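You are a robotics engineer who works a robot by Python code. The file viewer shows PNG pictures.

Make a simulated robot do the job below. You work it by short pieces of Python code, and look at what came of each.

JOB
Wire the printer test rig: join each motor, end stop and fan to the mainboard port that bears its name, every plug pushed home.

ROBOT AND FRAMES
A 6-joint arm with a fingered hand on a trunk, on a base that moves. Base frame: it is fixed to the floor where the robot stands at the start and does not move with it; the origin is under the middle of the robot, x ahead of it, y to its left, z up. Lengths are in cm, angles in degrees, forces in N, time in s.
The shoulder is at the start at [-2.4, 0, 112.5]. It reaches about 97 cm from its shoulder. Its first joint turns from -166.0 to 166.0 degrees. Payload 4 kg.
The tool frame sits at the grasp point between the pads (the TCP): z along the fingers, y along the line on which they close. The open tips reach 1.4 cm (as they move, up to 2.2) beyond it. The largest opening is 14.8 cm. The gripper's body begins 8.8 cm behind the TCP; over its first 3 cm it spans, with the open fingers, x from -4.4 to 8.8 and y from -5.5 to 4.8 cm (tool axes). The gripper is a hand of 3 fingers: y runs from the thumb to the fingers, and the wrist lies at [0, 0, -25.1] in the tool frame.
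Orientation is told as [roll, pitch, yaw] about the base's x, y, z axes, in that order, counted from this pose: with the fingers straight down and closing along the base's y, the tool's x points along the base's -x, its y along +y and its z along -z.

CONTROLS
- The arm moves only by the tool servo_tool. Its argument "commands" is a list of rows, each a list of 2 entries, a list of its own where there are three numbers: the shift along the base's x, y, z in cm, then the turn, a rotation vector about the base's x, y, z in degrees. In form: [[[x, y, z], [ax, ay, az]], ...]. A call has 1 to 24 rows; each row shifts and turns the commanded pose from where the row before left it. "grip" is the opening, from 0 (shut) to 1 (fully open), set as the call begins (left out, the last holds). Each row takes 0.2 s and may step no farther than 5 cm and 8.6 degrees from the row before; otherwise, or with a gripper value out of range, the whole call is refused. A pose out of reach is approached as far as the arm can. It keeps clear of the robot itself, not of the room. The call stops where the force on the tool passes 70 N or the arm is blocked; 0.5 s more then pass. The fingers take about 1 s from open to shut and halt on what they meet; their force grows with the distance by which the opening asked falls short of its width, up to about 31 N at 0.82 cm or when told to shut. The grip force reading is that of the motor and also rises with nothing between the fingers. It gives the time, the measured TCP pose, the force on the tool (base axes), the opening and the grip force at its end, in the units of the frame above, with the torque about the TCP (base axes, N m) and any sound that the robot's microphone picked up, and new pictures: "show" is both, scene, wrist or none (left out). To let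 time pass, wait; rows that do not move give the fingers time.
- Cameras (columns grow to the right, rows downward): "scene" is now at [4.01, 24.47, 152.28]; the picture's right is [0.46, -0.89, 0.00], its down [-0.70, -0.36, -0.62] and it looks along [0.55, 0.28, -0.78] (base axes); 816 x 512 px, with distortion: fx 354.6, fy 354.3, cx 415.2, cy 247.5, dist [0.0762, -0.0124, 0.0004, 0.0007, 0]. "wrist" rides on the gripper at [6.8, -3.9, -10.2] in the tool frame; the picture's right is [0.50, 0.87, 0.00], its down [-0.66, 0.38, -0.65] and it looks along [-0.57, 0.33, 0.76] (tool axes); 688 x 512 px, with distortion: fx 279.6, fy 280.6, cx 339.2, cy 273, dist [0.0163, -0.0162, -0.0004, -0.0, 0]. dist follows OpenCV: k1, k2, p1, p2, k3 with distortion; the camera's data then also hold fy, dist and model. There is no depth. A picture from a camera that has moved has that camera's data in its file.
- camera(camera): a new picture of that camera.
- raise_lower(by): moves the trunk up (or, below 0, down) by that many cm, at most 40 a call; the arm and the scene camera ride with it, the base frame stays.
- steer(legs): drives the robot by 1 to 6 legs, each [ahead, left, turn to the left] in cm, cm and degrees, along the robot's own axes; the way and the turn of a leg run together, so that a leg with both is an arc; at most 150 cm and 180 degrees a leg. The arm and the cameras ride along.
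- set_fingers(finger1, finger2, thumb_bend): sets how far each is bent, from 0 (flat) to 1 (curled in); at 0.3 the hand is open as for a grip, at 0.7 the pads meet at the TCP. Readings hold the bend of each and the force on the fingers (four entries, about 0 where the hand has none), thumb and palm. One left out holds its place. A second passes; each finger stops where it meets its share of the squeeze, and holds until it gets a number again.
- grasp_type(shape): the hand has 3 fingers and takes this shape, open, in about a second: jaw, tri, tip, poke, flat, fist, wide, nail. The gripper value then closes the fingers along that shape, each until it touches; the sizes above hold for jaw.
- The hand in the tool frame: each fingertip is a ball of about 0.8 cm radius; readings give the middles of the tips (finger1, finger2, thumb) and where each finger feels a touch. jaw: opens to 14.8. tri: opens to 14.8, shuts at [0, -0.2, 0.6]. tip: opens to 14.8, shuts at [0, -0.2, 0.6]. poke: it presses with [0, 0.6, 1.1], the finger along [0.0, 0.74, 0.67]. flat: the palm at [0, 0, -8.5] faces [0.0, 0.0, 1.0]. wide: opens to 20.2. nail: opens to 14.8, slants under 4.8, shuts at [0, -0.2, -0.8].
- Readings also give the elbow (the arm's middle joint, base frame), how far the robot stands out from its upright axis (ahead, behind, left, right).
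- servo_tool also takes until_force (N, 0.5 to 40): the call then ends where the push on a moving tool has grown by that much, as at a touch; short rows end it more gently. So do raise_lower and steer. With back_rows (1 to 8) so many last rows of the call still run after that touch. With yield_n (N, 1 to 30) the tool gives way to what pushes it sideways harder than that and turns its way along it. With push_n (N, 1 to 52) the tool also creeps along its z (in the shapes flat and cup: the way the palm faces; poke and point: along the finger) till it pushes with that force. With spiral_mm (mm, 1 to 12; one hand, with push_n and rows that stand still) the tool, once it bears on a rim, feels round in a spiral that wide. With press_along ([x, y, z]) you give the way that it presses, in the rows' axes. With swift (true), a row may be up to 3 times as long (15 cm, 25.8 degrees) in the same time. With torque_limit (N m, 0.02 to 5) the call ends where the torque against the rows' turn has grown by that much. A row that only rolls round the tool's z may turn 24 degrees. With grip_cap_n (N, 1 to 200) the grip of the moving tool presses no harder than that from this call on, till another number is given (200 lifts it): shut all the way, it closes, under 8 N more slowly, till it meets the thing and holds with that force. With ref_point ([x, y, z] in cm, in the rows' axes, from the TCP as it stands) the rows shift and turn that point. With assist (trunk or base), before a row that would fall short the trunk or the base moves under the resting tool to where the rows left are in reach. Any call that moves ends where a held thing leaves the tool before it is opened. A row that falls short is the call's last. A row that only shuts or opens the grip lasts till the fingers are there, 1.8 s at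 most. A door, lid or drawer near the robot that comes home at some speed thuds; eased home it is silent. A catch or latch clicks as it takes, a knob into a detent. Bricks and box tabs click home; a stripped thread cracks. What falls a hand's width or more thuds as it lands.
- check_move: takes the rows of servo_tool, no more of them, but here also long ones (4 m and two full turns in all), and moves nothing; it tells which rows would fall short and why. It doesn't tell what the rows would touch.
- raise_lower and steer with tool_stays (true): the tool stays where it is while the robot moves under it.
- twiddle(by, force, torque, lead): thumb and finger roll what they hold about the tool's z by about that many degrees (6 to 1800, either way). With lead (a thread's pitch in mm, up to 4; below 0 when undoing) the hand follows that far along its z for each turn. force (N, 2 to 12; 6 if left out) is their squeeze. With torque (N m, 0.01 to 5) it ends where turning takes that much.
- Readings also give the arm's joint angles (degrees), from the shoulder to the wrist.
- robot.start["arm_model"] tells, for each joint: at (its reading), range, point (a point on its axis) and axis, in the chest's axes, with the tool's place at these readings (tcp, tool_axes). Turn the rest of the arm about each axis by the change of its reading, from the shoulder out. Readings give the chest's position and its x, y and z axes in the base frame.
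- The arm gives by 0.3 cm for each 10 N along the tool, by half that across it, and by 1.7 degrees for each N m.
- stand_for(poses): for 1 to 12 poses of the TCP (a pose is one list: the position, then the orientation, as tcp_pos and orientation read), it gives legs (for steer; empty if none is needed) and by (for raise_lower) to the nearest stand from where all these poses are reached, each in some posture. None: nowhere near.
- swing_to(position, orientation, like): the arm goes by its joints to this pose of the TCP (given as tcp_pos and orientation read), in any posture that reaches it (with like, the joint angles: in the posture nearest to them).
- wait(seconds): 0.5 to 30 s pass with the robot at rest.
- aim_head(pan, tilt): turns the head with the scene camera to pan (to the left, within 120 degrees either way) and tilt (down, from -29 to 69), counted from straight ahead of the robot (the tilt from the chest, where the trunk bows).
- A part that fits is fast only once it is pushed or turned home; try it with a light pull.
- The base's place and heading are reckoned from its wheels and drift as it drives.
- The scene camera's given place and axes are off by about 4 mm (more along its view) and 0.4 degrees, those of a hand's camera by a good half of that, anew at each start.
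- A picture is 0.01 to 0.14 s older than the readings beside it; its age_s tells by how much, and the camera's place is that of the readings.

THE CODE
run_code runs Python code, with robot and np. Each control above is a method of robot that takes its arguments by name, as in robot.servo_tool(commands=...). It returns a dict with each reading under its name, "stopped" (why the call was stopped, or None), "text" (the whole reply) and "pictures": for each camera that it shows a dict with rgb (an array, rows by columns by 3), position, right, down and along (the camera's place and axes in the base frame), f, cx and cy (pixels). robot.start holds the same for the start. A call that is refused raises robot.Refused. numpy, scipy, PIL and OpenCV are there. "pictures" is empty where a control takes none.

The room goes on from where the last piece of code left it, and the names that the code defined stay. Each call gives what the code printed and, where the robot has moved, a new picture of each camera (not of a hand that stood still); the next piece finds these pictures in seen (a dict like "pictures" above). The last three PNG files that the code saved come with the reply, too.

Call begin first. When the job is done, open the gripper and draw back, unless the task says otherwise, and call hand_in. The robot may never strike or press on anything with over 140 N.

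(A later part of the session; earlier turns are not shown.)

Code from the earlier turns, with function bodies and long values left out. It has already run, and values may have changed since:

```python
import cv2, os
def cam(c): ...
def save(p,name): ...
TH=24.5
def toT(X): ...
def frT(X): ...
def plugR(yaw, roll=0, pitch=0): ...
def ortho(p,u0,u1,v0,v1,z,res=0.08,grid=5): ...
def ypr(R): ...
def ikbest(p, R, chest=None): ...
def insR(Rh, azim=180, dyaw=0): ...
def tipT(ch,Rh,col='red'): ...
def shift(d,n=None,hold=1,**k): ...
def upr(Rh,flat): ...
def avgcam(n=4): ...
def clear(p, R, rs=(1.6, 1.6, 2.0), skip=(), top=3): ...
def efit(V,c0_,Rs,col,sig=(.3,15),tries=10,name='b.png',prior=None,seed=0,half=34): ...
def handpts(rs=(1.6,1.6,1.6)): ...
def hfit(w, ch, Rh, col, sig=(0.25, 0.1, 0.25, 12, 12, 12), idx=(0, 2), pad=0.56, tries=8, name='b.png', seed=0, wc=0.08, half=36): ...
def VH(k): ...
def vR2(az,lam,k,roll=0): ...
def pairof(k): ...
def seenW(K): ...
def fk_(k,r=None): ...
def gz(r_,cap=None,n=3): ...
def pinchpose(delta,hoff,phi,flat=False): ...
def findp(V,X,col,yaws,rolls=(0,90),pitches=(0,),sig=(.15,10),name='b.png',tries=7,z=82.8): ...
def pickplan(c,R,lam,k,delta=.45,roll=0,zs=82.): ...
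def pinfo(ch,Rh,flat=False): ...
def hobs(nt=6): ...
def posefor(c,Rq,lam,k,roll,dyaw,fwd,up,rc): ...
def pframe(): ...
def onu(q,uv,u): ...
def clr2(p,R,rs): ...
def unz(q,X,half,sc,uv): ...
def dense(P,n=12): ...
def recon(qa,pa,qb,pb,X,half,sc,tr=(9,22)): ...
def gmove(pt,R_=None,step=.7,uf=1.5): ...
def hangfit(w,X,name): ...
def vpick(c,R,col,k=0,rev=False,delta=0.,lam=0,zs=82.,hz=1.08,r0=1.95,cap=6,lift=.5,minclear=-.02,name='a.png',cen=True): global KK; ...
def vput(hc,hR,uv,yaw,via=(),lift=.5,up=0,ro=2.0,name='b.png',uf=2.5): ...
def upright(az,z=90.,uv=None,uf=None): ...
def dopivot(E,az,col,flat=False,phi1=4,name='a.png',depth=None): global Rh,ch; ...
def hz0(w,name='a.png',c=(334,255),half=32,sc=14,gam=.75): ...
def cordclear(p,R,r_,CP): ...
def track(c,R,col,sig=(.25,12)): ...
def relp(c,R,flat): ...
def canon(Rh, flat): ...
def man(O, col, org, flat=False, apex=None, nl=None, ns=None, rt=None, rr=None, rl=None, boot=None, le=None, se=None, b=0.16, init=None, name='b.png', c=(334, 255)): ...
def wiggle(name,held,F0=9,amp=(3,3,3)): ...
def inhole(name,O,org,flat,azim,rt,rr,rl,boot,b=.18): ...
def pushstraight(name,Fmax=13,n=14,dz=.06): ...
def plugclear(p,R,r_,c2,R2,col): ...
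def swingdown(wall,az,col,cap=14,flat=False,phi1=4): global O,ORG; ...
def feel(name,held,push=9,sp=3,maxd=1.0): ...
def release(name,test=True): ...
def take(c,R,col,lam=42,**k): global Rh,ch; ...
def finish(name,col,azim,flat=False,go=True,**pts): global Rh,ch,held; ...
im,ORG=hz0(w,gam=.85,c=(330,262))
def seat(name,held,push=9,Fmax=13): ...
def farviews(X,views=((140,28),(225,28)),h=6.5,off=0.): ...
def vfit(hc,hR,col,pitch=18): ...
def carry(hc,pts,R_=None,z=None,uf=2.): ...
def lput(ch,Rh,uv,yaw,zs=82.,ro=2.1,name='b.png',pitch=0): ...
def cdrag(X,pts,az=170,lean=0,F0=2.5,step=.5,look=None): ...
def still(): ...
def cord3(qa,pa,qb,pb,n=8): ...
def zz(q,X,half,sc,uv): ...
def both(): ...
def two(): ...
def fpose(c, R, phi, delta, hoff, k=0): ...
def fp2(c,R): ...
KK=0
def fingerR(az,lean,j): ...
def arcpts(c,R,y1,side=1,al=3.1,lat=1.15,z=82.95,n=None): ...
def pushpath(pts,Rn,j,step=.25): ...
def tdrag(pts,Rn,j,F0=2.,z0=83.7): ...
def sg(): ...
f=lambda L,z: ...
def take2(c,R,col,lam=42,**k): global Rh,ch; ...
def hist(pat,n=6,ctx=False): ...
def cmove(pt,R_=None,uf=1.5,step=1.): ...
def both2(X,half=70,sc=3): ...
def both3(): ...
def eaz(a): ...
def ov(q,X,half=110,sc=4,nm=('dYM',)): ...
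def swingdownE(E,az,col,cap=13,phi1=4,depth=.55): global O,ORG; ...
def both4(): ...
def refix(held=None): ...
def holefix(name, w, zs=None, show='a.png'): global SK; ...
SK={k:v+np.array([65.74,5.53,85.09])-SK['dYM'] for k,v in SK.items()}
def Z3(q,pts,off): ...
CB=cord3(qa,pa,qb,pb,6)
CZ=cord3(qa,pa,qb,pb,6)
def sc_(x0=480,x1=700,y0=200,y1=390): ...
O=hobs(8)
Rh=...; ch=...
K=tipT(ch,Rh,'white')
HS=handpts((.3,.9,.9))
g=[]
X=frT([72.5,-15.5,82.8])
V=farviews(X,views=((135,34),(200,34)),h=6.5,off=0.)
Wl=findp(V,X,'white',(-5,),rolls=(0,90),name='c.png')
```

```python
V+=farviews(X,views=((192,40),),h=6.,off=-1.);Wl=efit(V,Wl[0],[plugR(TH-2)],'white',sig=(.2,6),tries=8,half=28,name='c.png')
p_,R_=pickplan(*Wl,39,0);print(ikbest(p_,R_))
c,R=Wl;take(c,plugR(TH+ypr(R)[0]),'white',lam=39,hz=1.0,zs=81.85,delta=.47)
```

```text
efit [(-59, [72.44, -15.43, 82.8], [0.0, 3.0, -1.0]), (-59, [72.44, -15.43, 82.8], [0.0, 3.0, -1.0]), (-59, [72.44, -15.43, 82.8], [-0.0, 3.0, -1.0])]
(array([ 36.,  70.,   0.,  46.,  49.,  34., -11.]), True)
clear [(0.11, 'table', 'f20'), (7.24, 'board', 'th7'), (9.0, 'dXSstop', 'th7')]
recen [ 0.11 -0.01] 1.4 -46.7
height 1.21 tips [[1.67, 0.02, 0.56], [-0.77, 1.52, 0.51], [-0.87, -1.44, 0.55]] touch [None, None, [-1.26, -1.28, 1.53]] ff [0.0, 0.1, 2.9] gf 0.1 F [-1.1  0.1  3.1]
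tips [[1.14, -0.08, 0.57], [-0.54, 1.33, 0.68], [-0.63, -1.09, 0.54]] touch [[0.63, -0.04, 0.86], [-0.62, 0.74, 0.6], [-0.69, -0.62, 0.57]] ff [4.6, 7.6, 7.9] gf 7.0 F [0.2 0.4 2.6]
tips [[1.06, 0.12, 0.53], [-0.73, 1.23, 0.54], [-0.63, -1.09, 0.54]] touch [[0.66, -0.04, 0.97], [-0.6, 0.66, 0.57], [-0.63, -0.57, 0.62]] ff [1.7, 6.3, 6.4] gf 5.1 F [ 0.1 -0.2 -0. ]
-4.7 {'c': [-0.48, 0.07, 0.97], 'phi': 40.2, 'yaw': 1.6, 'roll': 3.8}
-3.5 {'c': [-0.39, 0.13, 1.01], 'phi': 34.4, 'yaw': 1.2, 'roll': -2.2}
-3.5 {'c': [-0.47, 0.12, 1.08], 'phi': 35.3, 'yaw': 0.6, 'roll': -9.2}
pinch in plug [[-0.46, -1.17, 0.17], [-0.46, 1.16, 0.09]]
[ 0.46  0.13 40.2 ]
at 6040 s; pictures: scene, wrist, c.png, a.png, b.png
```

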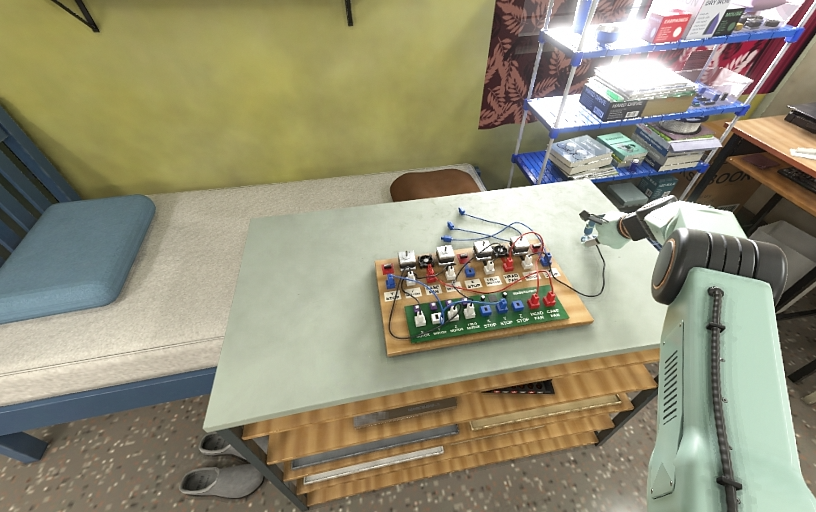

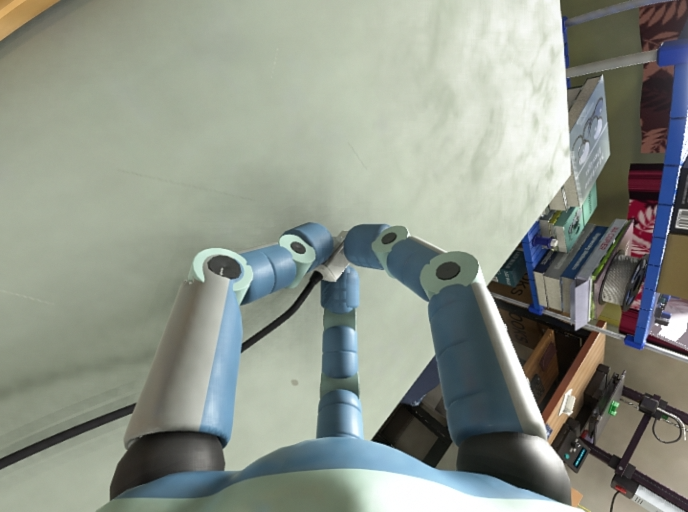

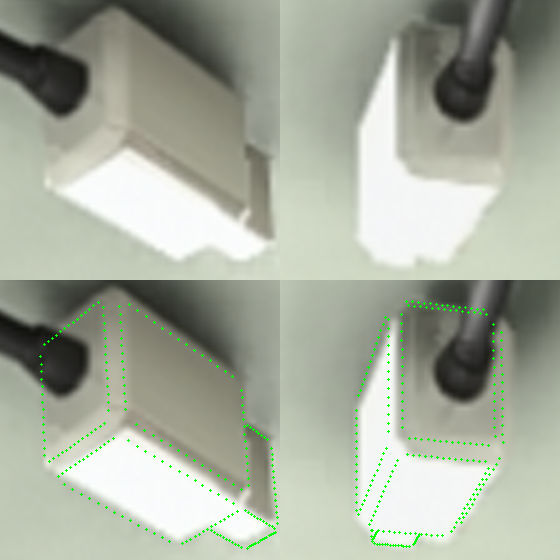

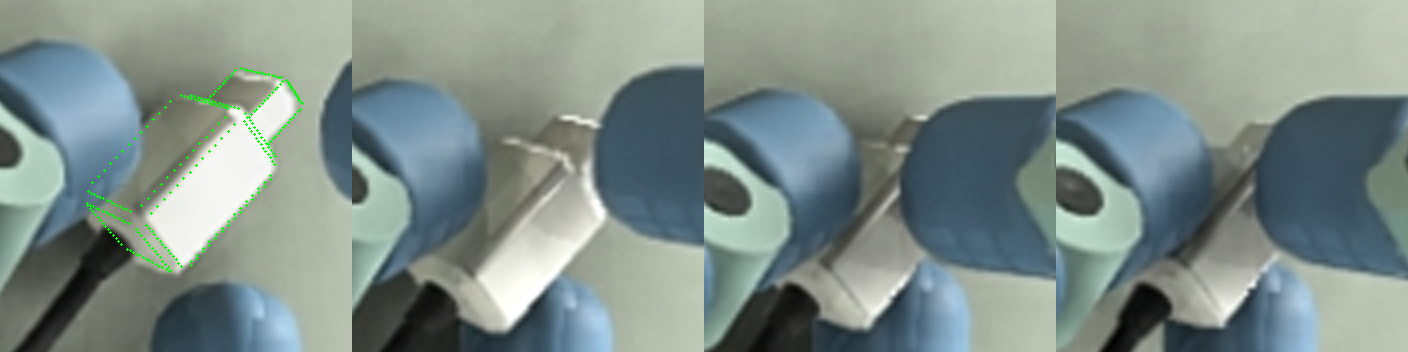

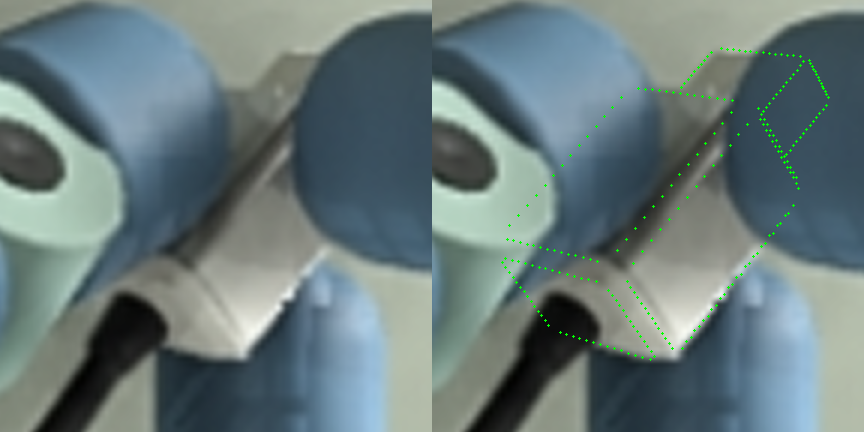

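```python
Pc,Fp=pframe();g=[]
cmove((71,-15.5,88),uf=2.);cmove((63,-15,91),vR2(195,20,0),uf=2.)
upright(230,92,(56,-12),uf=2.);still();sc_()
upright(268,89.5,(52,-6),uf=2.);still();sc_();fk_(0)
save(np.hstack(g),'a.png')
ch,Rh=hfit(avgcam(4),*pinchpose(.55,.15,38),'white',sig=(.12,.1,.12,5,5,5),idx=pairof(KK),pad=.55,wc=.12);print(np.round(pinfo(ch,Rh),2))
```

```text
(71, -15.5, 88) True [-0.2  0.1 -0.2] [1.6, 5.7, 0.0, 0.1, 6.1, 0.1] []
(63, -15, 91) True [0.  0.2 0.2] [1.2, 6.2, 0.1, 0.0, 6.3, 0.0] []
[ 56.7 -11.6  92.4] [ 0.3  0.  -0.2] [1.0, 6.3, 0.0, 0.0, 6.3, 0.0] [ 34.  53.   0.  57.   4.  64. -28.]
[51.8 -5.3 90.3] [-0.5 -0.2 -0.3] [0.8, 6.4, 0.1, 0.0, 6.5, 0.1] [ 32.  42.   0.  83.   5.  48. -65.]
tips [[1.16, -0.05, 0.46], [-0.73, 1.23, 0.54], [-0.63, -1.09, 0.54]] touch [[0.52, -0.06, 0.97], [-0.64, 0.66, 0.58], [-0.61, -0.53, 0.59]] ff [0.8, 6.4, 6.5] gf 5.0 F [-0.5 -0.2 -0.3]
-9.5 {'c': [-0.47, 0.14, 1.06], 'phi': 33.5, 'yaw': -0.9, 'roll': -4.6}
-9.2 {'c': [-0.48, 0.1, 1.01], 'phi': 28.6, 'yaw': -0.5, 'roll': -2.7}
-8.4 {'c': [-0.4, 0.09, 1.08], 'phi': 33.6, 'yaw': 2.7, 'roll': -2.0}
pinch in plug [[-0.59, -1.09, -0.02], [-0.5, 1.22, 0.25]]
[ 0.55  0.11 33.41]
at 6055 s; pictures: scene, wrist, a.png, b.png
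```

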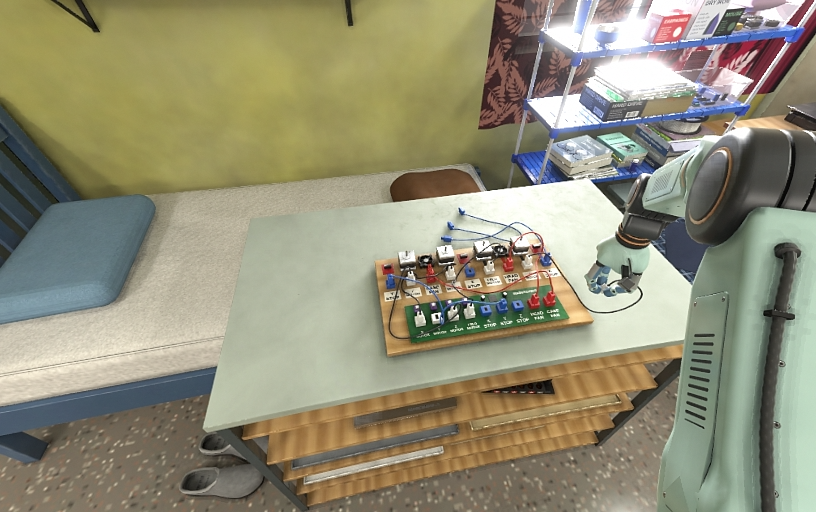

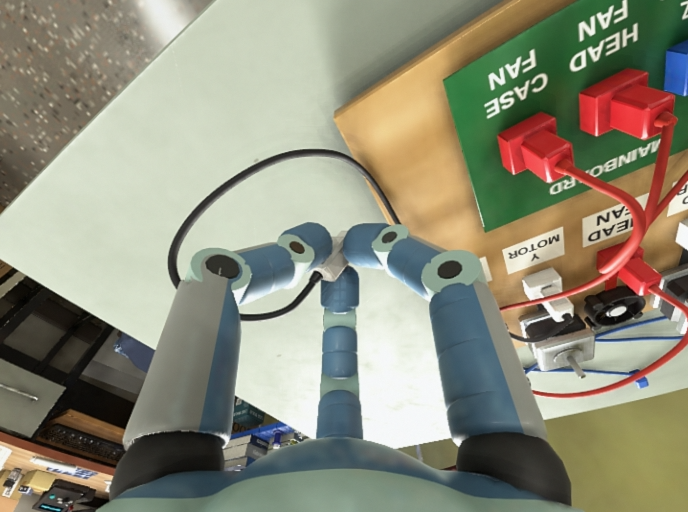

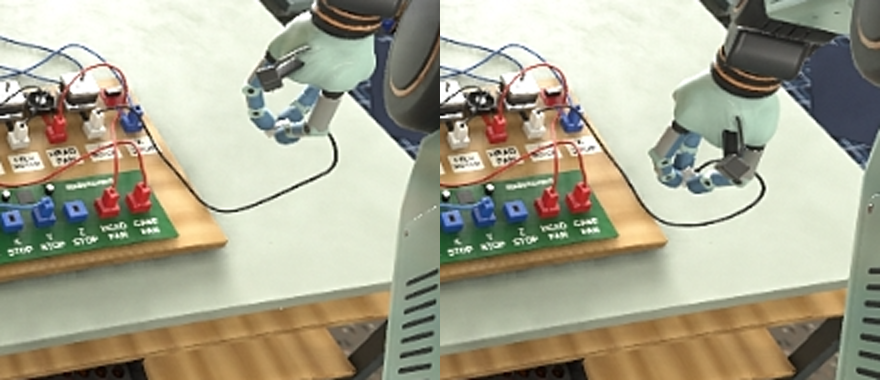

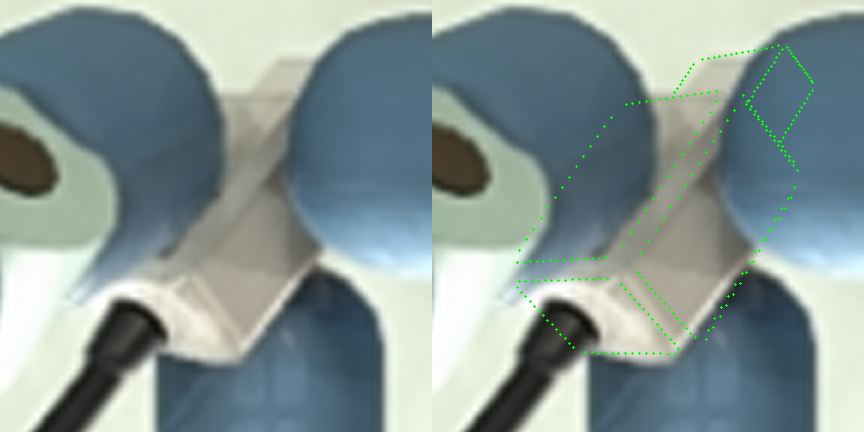

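```python
g=[];upright(225,91,(47,-4),uf=2.);sc_();upright(182,89,(44.5,4),uf=2.);still();sc_();save(np.hstack(g),'c.png')
w=avgcam(2);holefix('pZS',w);save(ortho(w,42,52,-5,14,83.85,res=.016,grid=1),'a.png')
ch,Rh=hfit(avgcam(4),*pinchpose(.55,.15,34),'white',sig=(.12,.1,.12,5,5,5),idx=pairof(KK),pad=.55,wc=.12);print(np.round(pinfo(ch,Rh),2))
```

```text
[45.2  4.  89.4] [ 0.   0.1 -0.3] [0.7, 6.3, 0.0, 0.1, 6.5, 0.1] [ 26.  31.   0. 107.   6.  36.  25.]
hole pZS [54.24 14.23 85.67] score 0.0 moved [0.96 1.1  0.  ]
-7.1 {'c': [-0.54, 0.09, 1.06], 'phi': 39.9, 'yaw': 2.1, 'roll': 4.4}
-6.7 {'c': [-0.51, 0.1, 1.04], 'phi': 39.0, 'yaw': 1.7, 'roll': 1.9}
-6.6 {'c': [-0.46, 0.08, 1.08], 'phi': 37.5, 'yaw': 2.9, 'roll': 0.7}
pinch in plug [[-0.47, -1.14, 0.27], [-0.49, 1.18, 0.18]]
[ 0.48  0.23 39.92]
at 6062 s; pictures: scene, wrist, c.png, a.png, b.png
```

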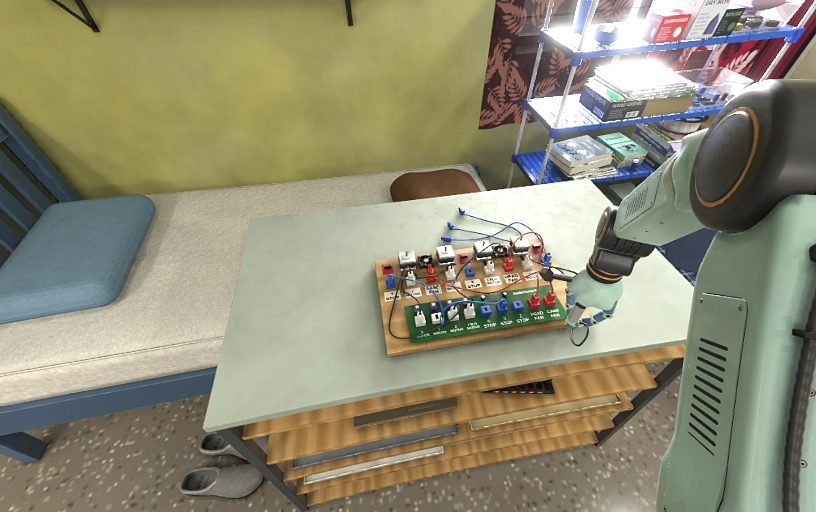

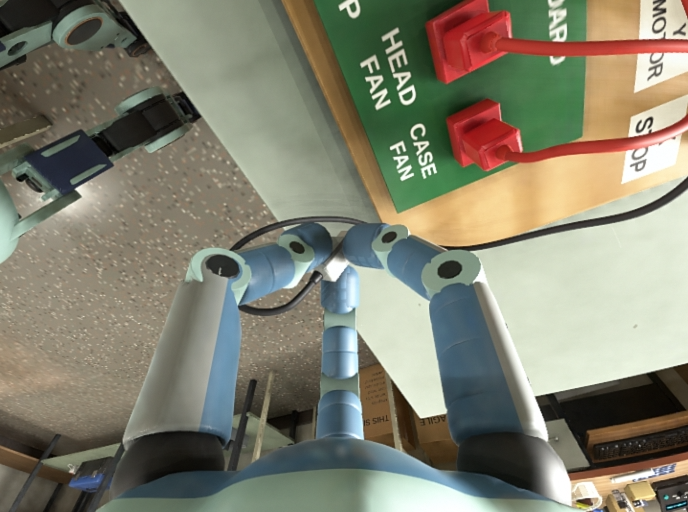

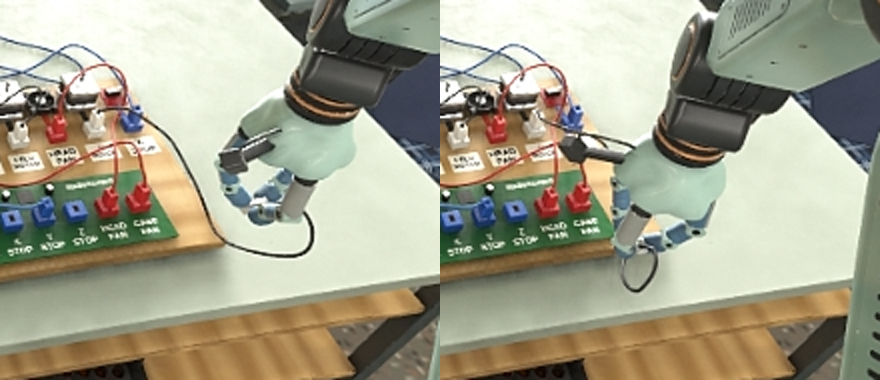

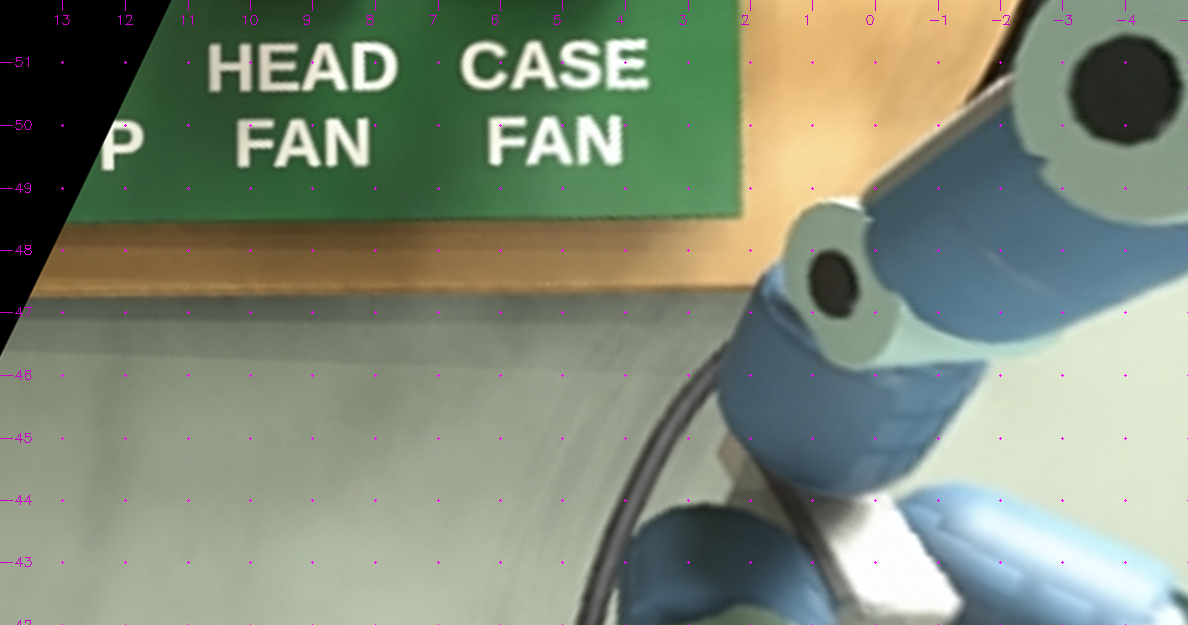

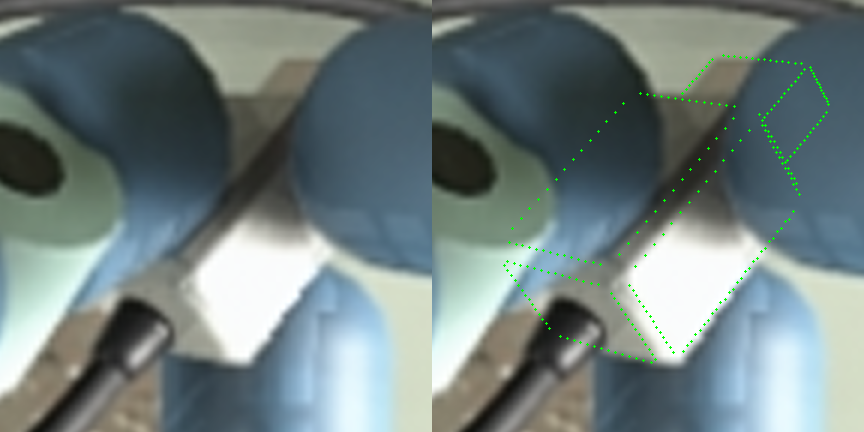

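```python
g=[];upright(180,89,(44.7,10),uf=2.);sc_();upright(180,87.5,(45,10),uf=2.);still();sc_();save(np.hstack(g),'c.png')
w=avgcam(2);save(ortho(w,40,52,-2,17,83.85,res=.016,grid=1),'a.png')
```

```text
[45.7 10.1 88. ] [ 0.2 -0.4  0. ] [0.8, 6.4, 0.1, 0.0, 6.6, 0.1] [ 19.  31.   0. 111.   4.  32.  35.]
at 6066 s; pictures: scene, wrist, c.png, a.png
```

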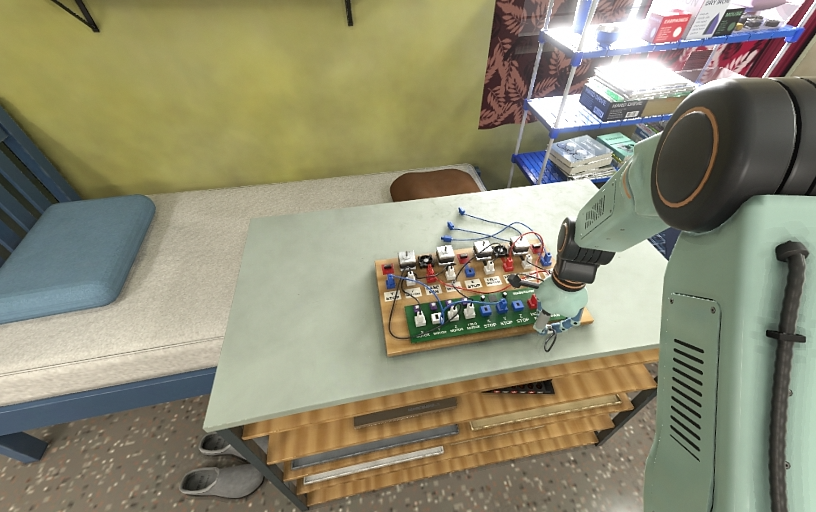

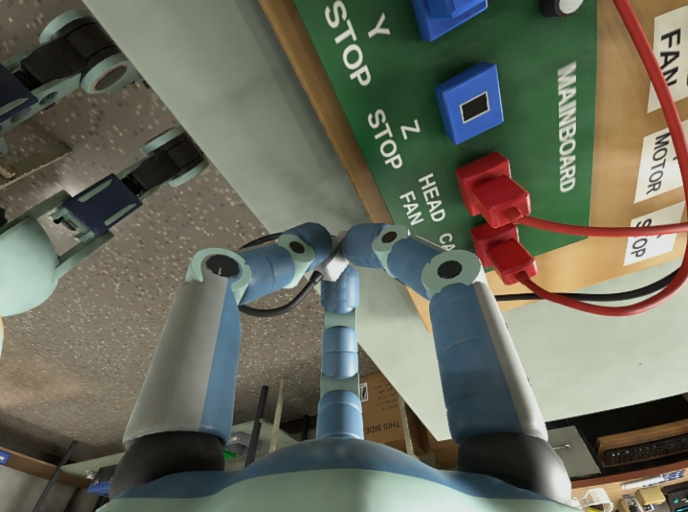

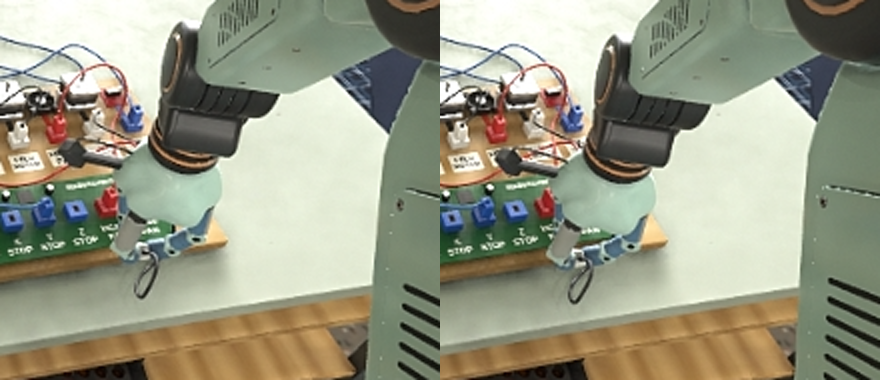

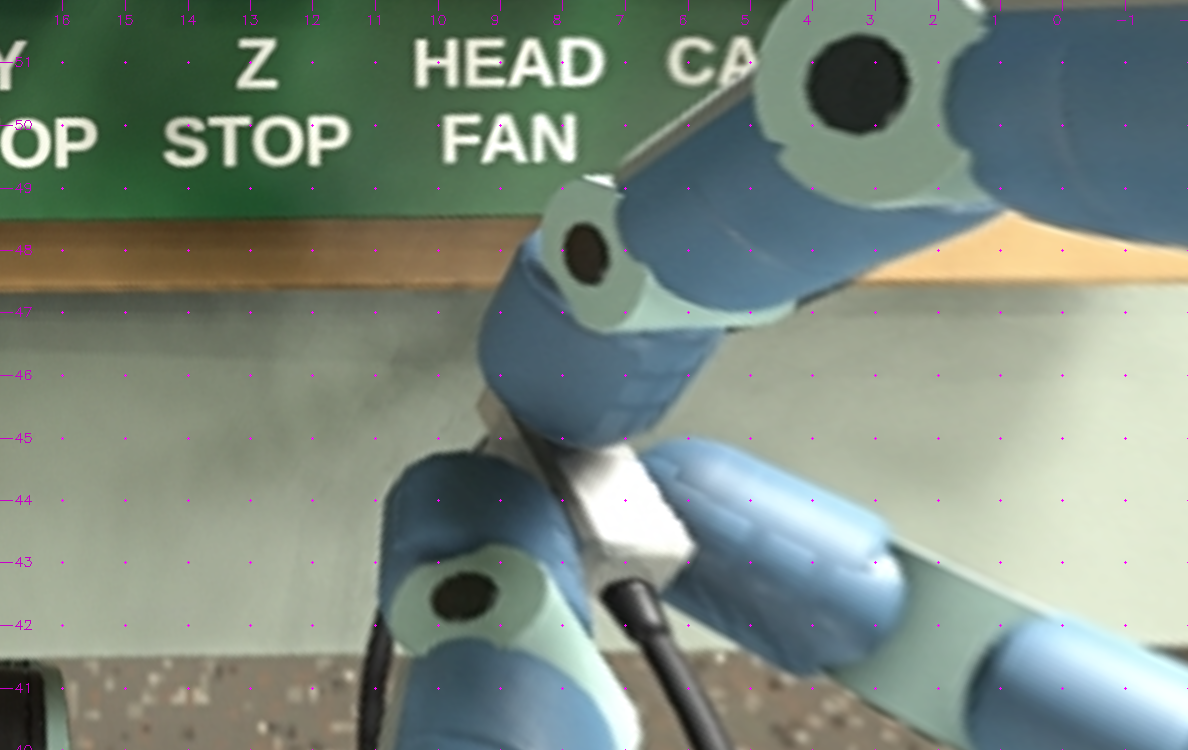

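```python
holefix('pZS',w);EF=np.array([47.3,11.8,83.85])-SK['pZS']
swingdownE(lambda:SK['pZS']+EF,180,'white',cap=12)
```

```text
hole pZS [53.34 13.07 85.67] score 0.96 moved [ 0.06 -0.06  0.  ]
delta,hoff,phi 0.48 0.23 40
wall at 1.52 nominal 1.76 height 1.09 1.02
[(1.2, -0.0, 5.1, 0.7), (0.9, -0.0, 5.3, 0.7), (0.1, -0.2, 2.7, 1.6), (0.4, -0.0, 2.2, 2.0), (0.5, 0.1, 3.1, 2.6)]
tips [[0.34, 0.05, 0.22], [-0.45, 0.96, 0.52], [-0.51, -0.86, 0.45]] touch [[-0.26, -0.06, 0.31], [-0.6, 0.56, 0.85], [-0.56, -0.55, 0.73]] ff [2.9, 4.4, 3.9] gf 7.1 F [-0.  -0.1 -0.2]
11.7 {'c': [-0.7, 0.04, 1.0], 'phi': 1.5, 'yaw': -4.9, 'roll': -4.0}
12.3 {'c': [-0.61, 0.06, 0.97], 'phi': -0.9, 'yaw': -0.4, 'roll': -1.9}
12.5 {'c': [-0.78, 0.06, 1.05], 'phi': 4.1, 'yaw': -0.3, 'roll': -1.2}
pinch in plug [[-0.55, -0.89, 0.2], [-0.47, 0.93, 0.27]]
tips [[0.33, -0.12, 0.18], [-0.45, 0.96, 0.52], [-0.51, -0.86, 0.45]] touch [[-0.23, -0.11, 0.29], [-0.63, 0.56, 0.98], [-0.69, -0.52, 0.71]] ff [3.1, 5.9, 5.7] gf 8.3 F [ 0.   0.1 -0.1]
[[-0.31, -0.13, 0.31], [-0.68, 0.6, 0.99], [-0.69, -0.62, 0.88]] [[0.33, -0.12, 0.18], [-0.58, 0.88, 0.54], [-0.51, -0.86, 0.45]] [2.6 6.6 6.2]
at 6088 s; pictures: scene, wrist, c.png, b.png, a.png
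```

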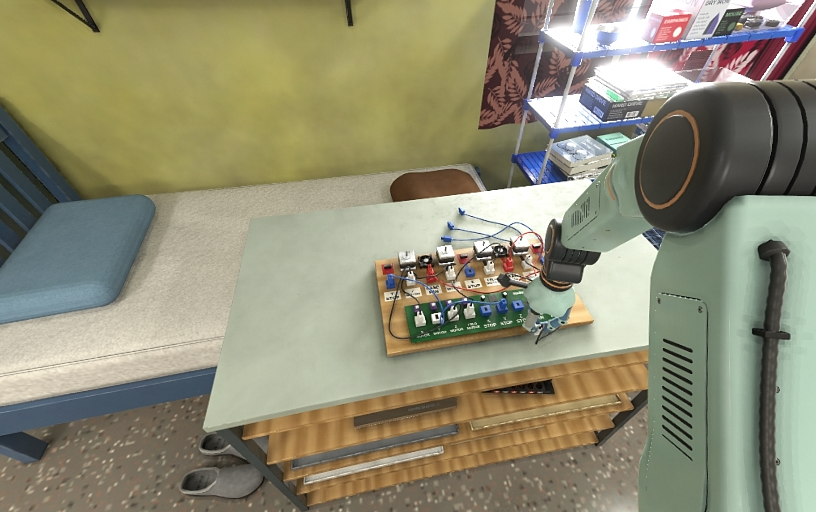

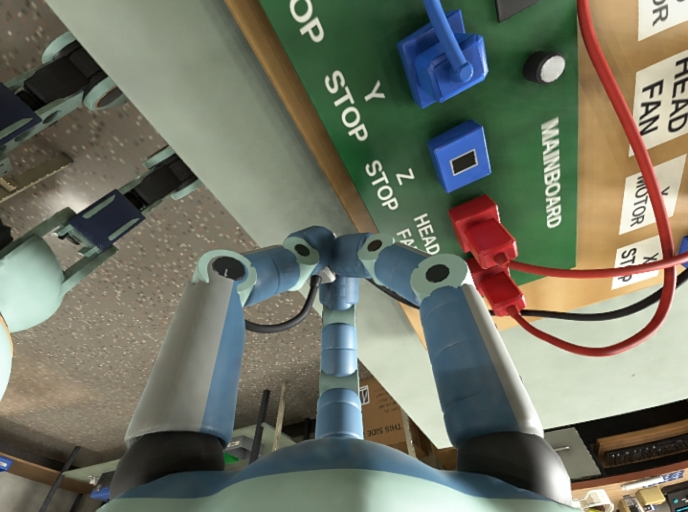

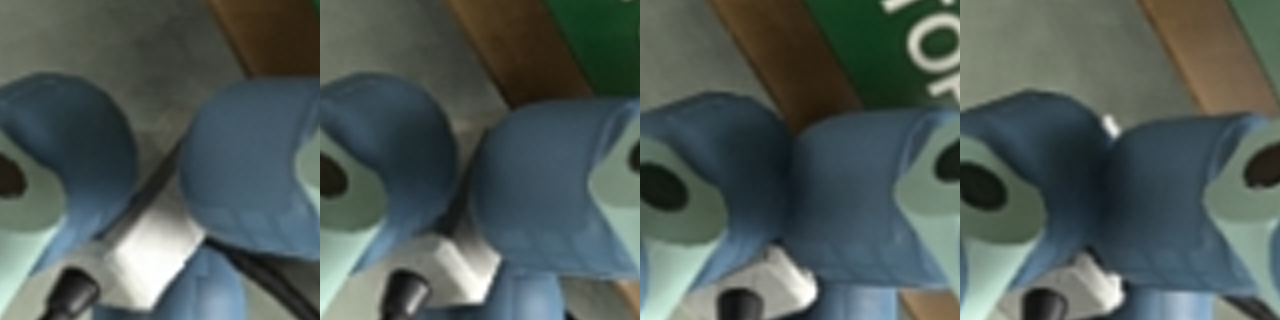

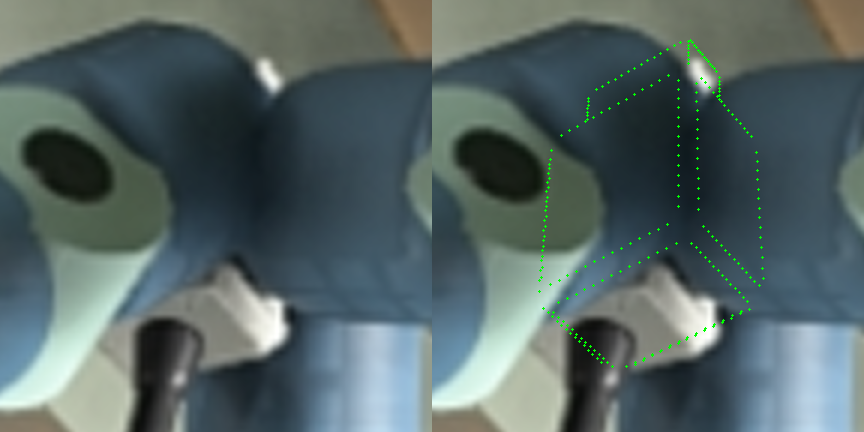

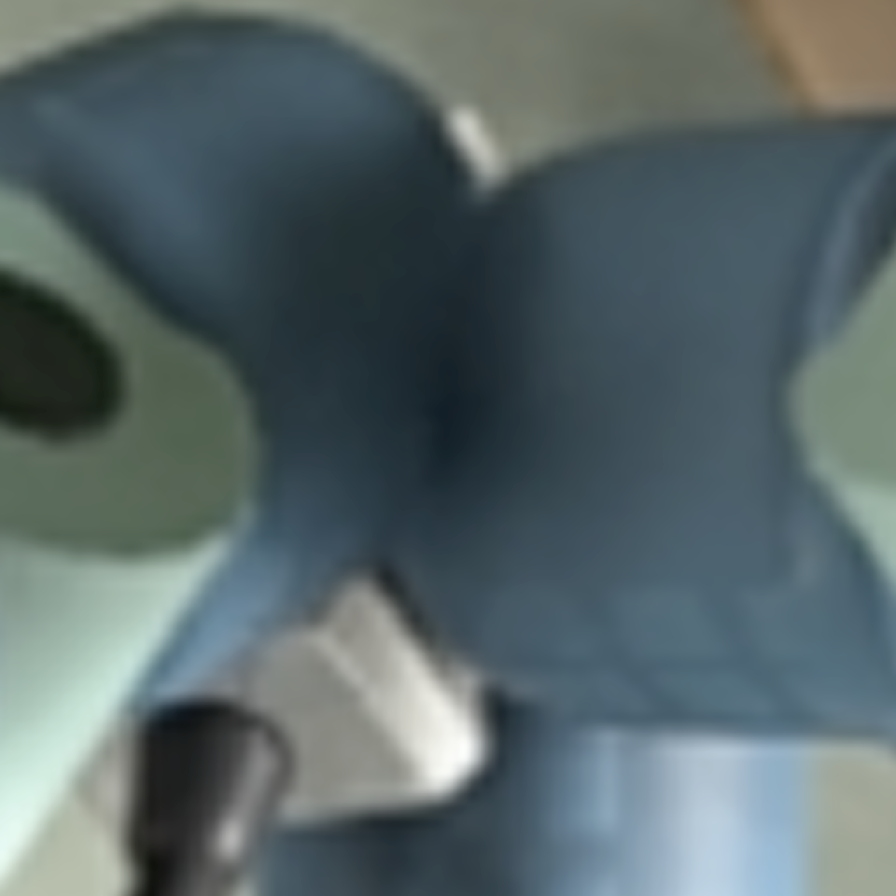

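```python
ch,Rh=man(O,'white',ORG,False,c=(333,257),name='c.png',apex=(466,105),ns=(505,165),rt=(318,628),rr=(435,782),boot=(212,757),le=(350,812),se=(105,815))
print(np.round(pinfo(ch,Rh),2));held=(ch,Rh,'white');K=tipT(ch,Rh,'white')
for azim in (0,180):
    Ri=insR(upr(Rh,False),azim);pf=frT(SK['pYM']-[0,0,.8])-Ri@K
    print(azim,clear(pf,Ri,(.4,1.,1.),skip=('pYM',),top=3),clear(pf,Ri,(1.65,)*3,skip=('pYM',),top=2),ikbest(pf,Ri))
```

```text
1.7 {'c': [-1.04, -0.02, 0.87], 'phi': 12.1, 'yaw': -2.9, 'roll': 2.0} tip [-0.66 -0.12  2.67] T [[-0.39, 0.15, 0.83], [0.17, -0.62, 0.35], [0.12, 0.61, 0.32]] sd [0.03 0.02 0.04 1.18 0.98 2.74] [0.0, 0.2, -0.3, 0.4, 0.4, 0.5, 0.9, -0.6, 0.1, -0.6, -0.4, 0.4, 0.1, 0.4, -0.7, -0.4, -0.2, -0.0, 0.1, -0.2]
[ 0.26  0.55 11.86]
0 [(0.06, 'pXMplug', 'th3'), (0.31, 'pZMplug', 'f23'), (1.32, 'pXM', 'th1')] [(-0.29, 'pXMplug', 'th3'), (0.02, 'pZMplug', 'f22')] (array([-8., 45.,  0., 82., -3., 58., 69.]), True)
180 [(0.06, 'pZMplug', 'th3'), (0.31, 'pXMplug', 'f23'), (1.32, 'pZM', 'th1')] [(-0.29, 'pZMplug', 'th3'), (0.02, 'pXMplug', 'f22')] (array([  -7.,   31.,    0.,  113.,    3.,   17., -118.]), True)
at 6088 s; pictures: c.png
```

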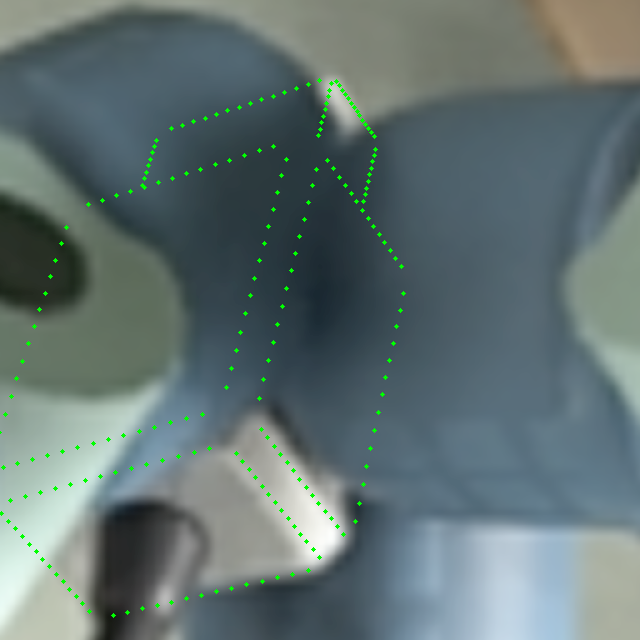

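```python
Ri=insR(upr(Rh,False),0);g=[]
def sc_(x0=400,x1=640,y0=150,y1=370): s=cam('scene');g.append(cv2.resize(s['rgb'][y0:y1,x0:x1],None,fx=2,fy=2,interpolation=cv2.INTER_CUBIC))
gmove([46,6,90],step=1.);gmove([50,2,98],step=1.);sc_()
gmove([56,2,108],Ri,step=1.);sc_()
gmove([57,12,110],Ri,step=1.);sc_()
save(np.hstack(g),'a.png');still()
```

```text
[46, 6, 90] True [ 0.1 -0.1 -0.1] []
[50, 2, 98] True [ 0.1  0.5 -0.1] []
[56, 2, 108] True [ 0.3 -0.1 -0.1] []
[57, 12, 110] True [ 0.2 -0.2 -0.1] []
[ 58.1  12.1 112.3] [ 0.1  0.1 -0.3] [1.8, 7.6, 0.0, 0.1, 7.2, 0.1] [12. 36.  0. 55. -4. 92. 48.]
at 6109 s; pictures: scene, wrist, a.png
```

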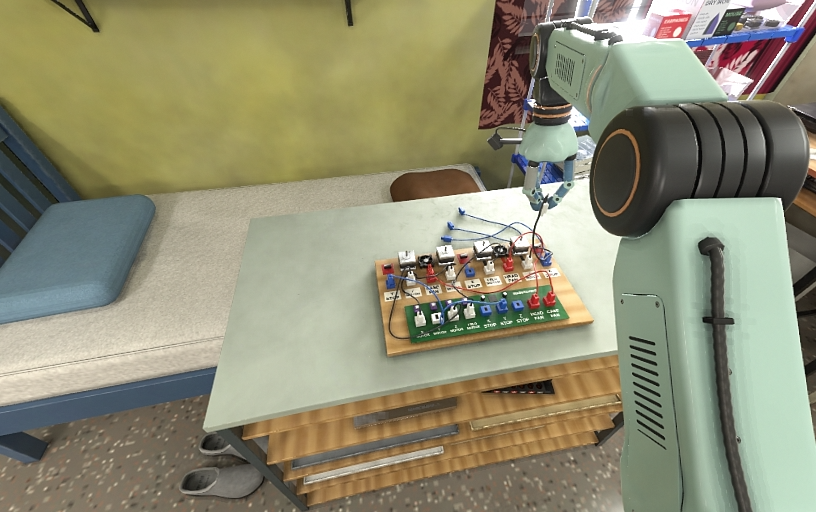

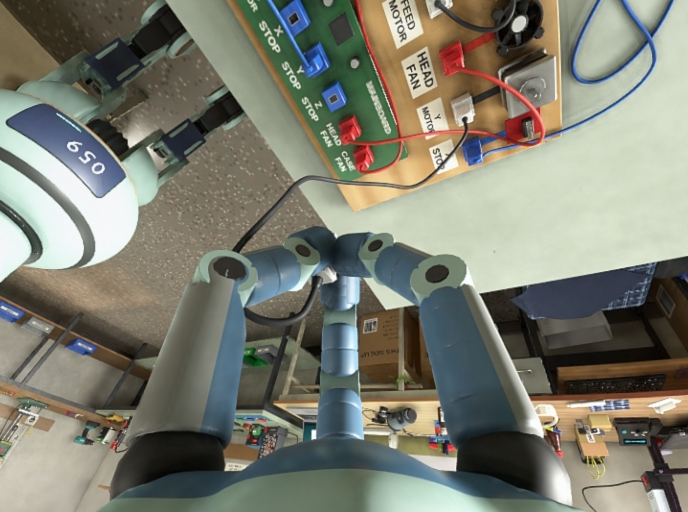

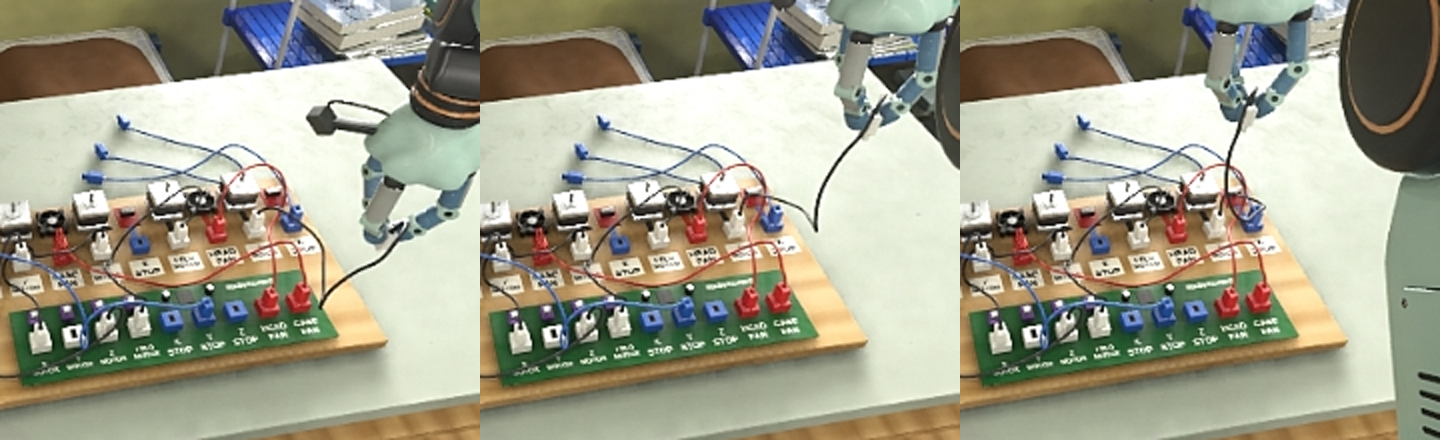

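```python
g=[]
gmove([58,22,105],Ri,step=1.);sc_()
gmove([57.5,30,98],Ri,step=1.);sc_()
gmove([56,32.8,93],Ri,step=.8);sc_()
save(np.hstack(g),'a.png');still()
```

```text
[58, 22, 105] True [0.2 0.  0.1] []
[57.5, 30, 98] True [-0.1 -0.5 -0.2] []
[56, 32.8, 93] True [-0.3 -0.1 -0.2] []
[57.3 32.8 95.6] [-0.5  0.  -0.4] [1.4, 8.0, 0.0, 0.1, 8.3, 0.0] [-8. 41.  0. 73. -3. 70. 68.]
at 6124 s; pictures: scene, wrist, a.png
```

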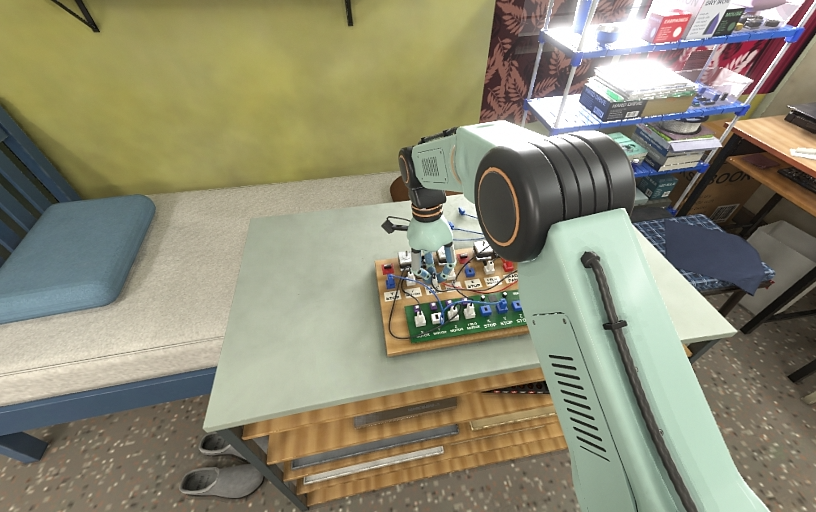

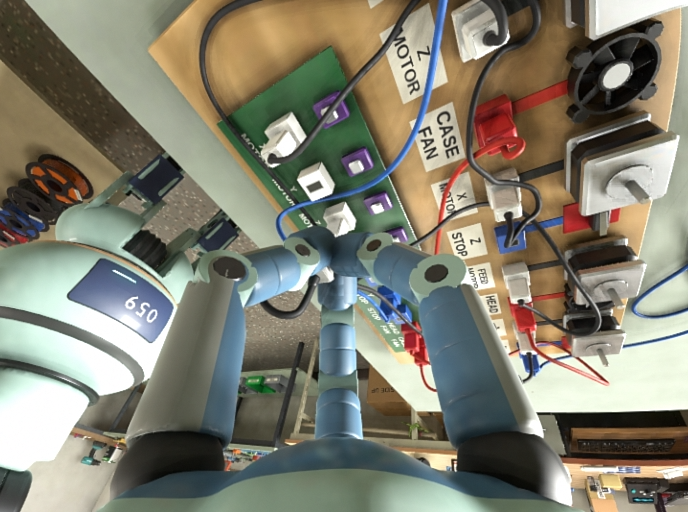

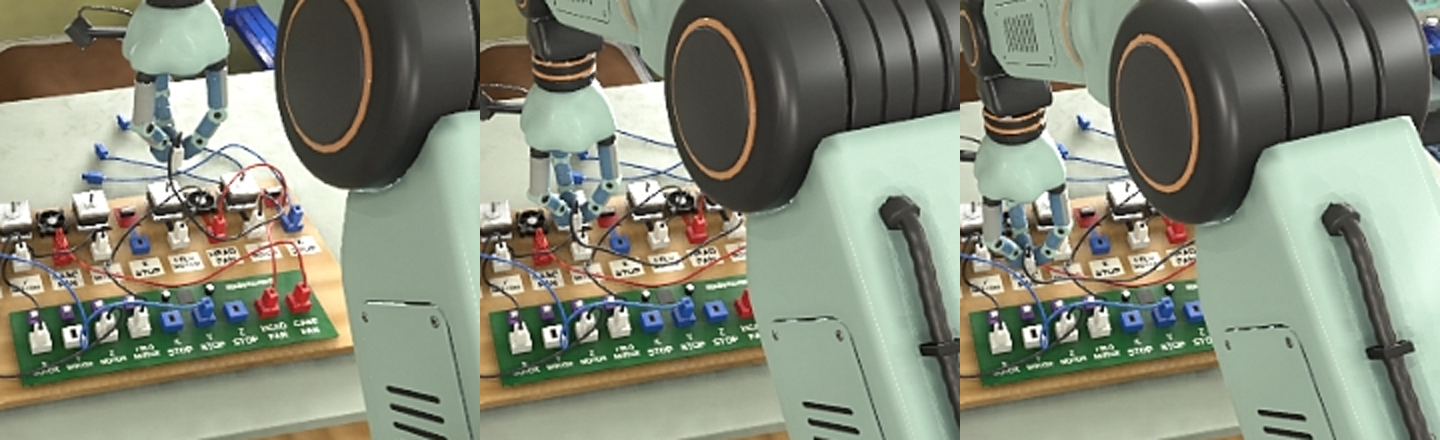

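```python
w=avgcam(2);gi=[holefix('pYM',w)];g=[];Xg=frT(SK['pYM']+[0,0,2.5])
gmove(SK['pYM']+[1.6,0,3.2],Ri,step=.6);both4()
gmove(SK['pYM']+[0,0,2.2],Ri,step=.4);both4()
save(np.hstack(g),'c.png');still();w=avgcam(2);gi.append(holefix('pYM',w));print((toT(seenW(K))-SK['pYM']).round(2))
save(cv2.resize(np.hstack(gi),None,fx=2,fy=2),'b.png')
O=hobs(10);_,ORG=hz0(O['w'],gam=.85,c=(333,257));print((O['TT']@VH(0)).round(2).tolist(),(O['TP']@VH(0)).round(2).tolist(),O['FF'].round(1))
```

```text
hole pYM [53.14 32.51 85.67] score 0.94 moved [-0.2  -0.06  0.  ]
[54.74 32.51 88.87] True [-0.   0.   0.2] []
[53.14 32.51 87.87] True [ 0.   0.1 -0.2] []
[54.5 32.3 90.6] [ 0.2 -0.1  0.1] [1.5, 7.4, 0.1, 0.0, 7.4, 0.0] [-8. 42.  0. 83. -3. 61. 68.]
hole pYM [53.14 32.51 85.67] score 0.94 moved [0. 0. 0.]
[ 0.18 -0.3   2.44]
[[-0.29, -0.13, 0.42], [-0.7, 0.63, 0.8], [-0.57, -0.61, 0.77]] [[0.34, -0.01, 0.2], [-0.55, 0.94, 0.44], [-0.47, -0.91, 0.52]] [1.4 7.2 7.1]
at 6133 s; pictures: scene, wrist, c.png, b.png, a.png
```

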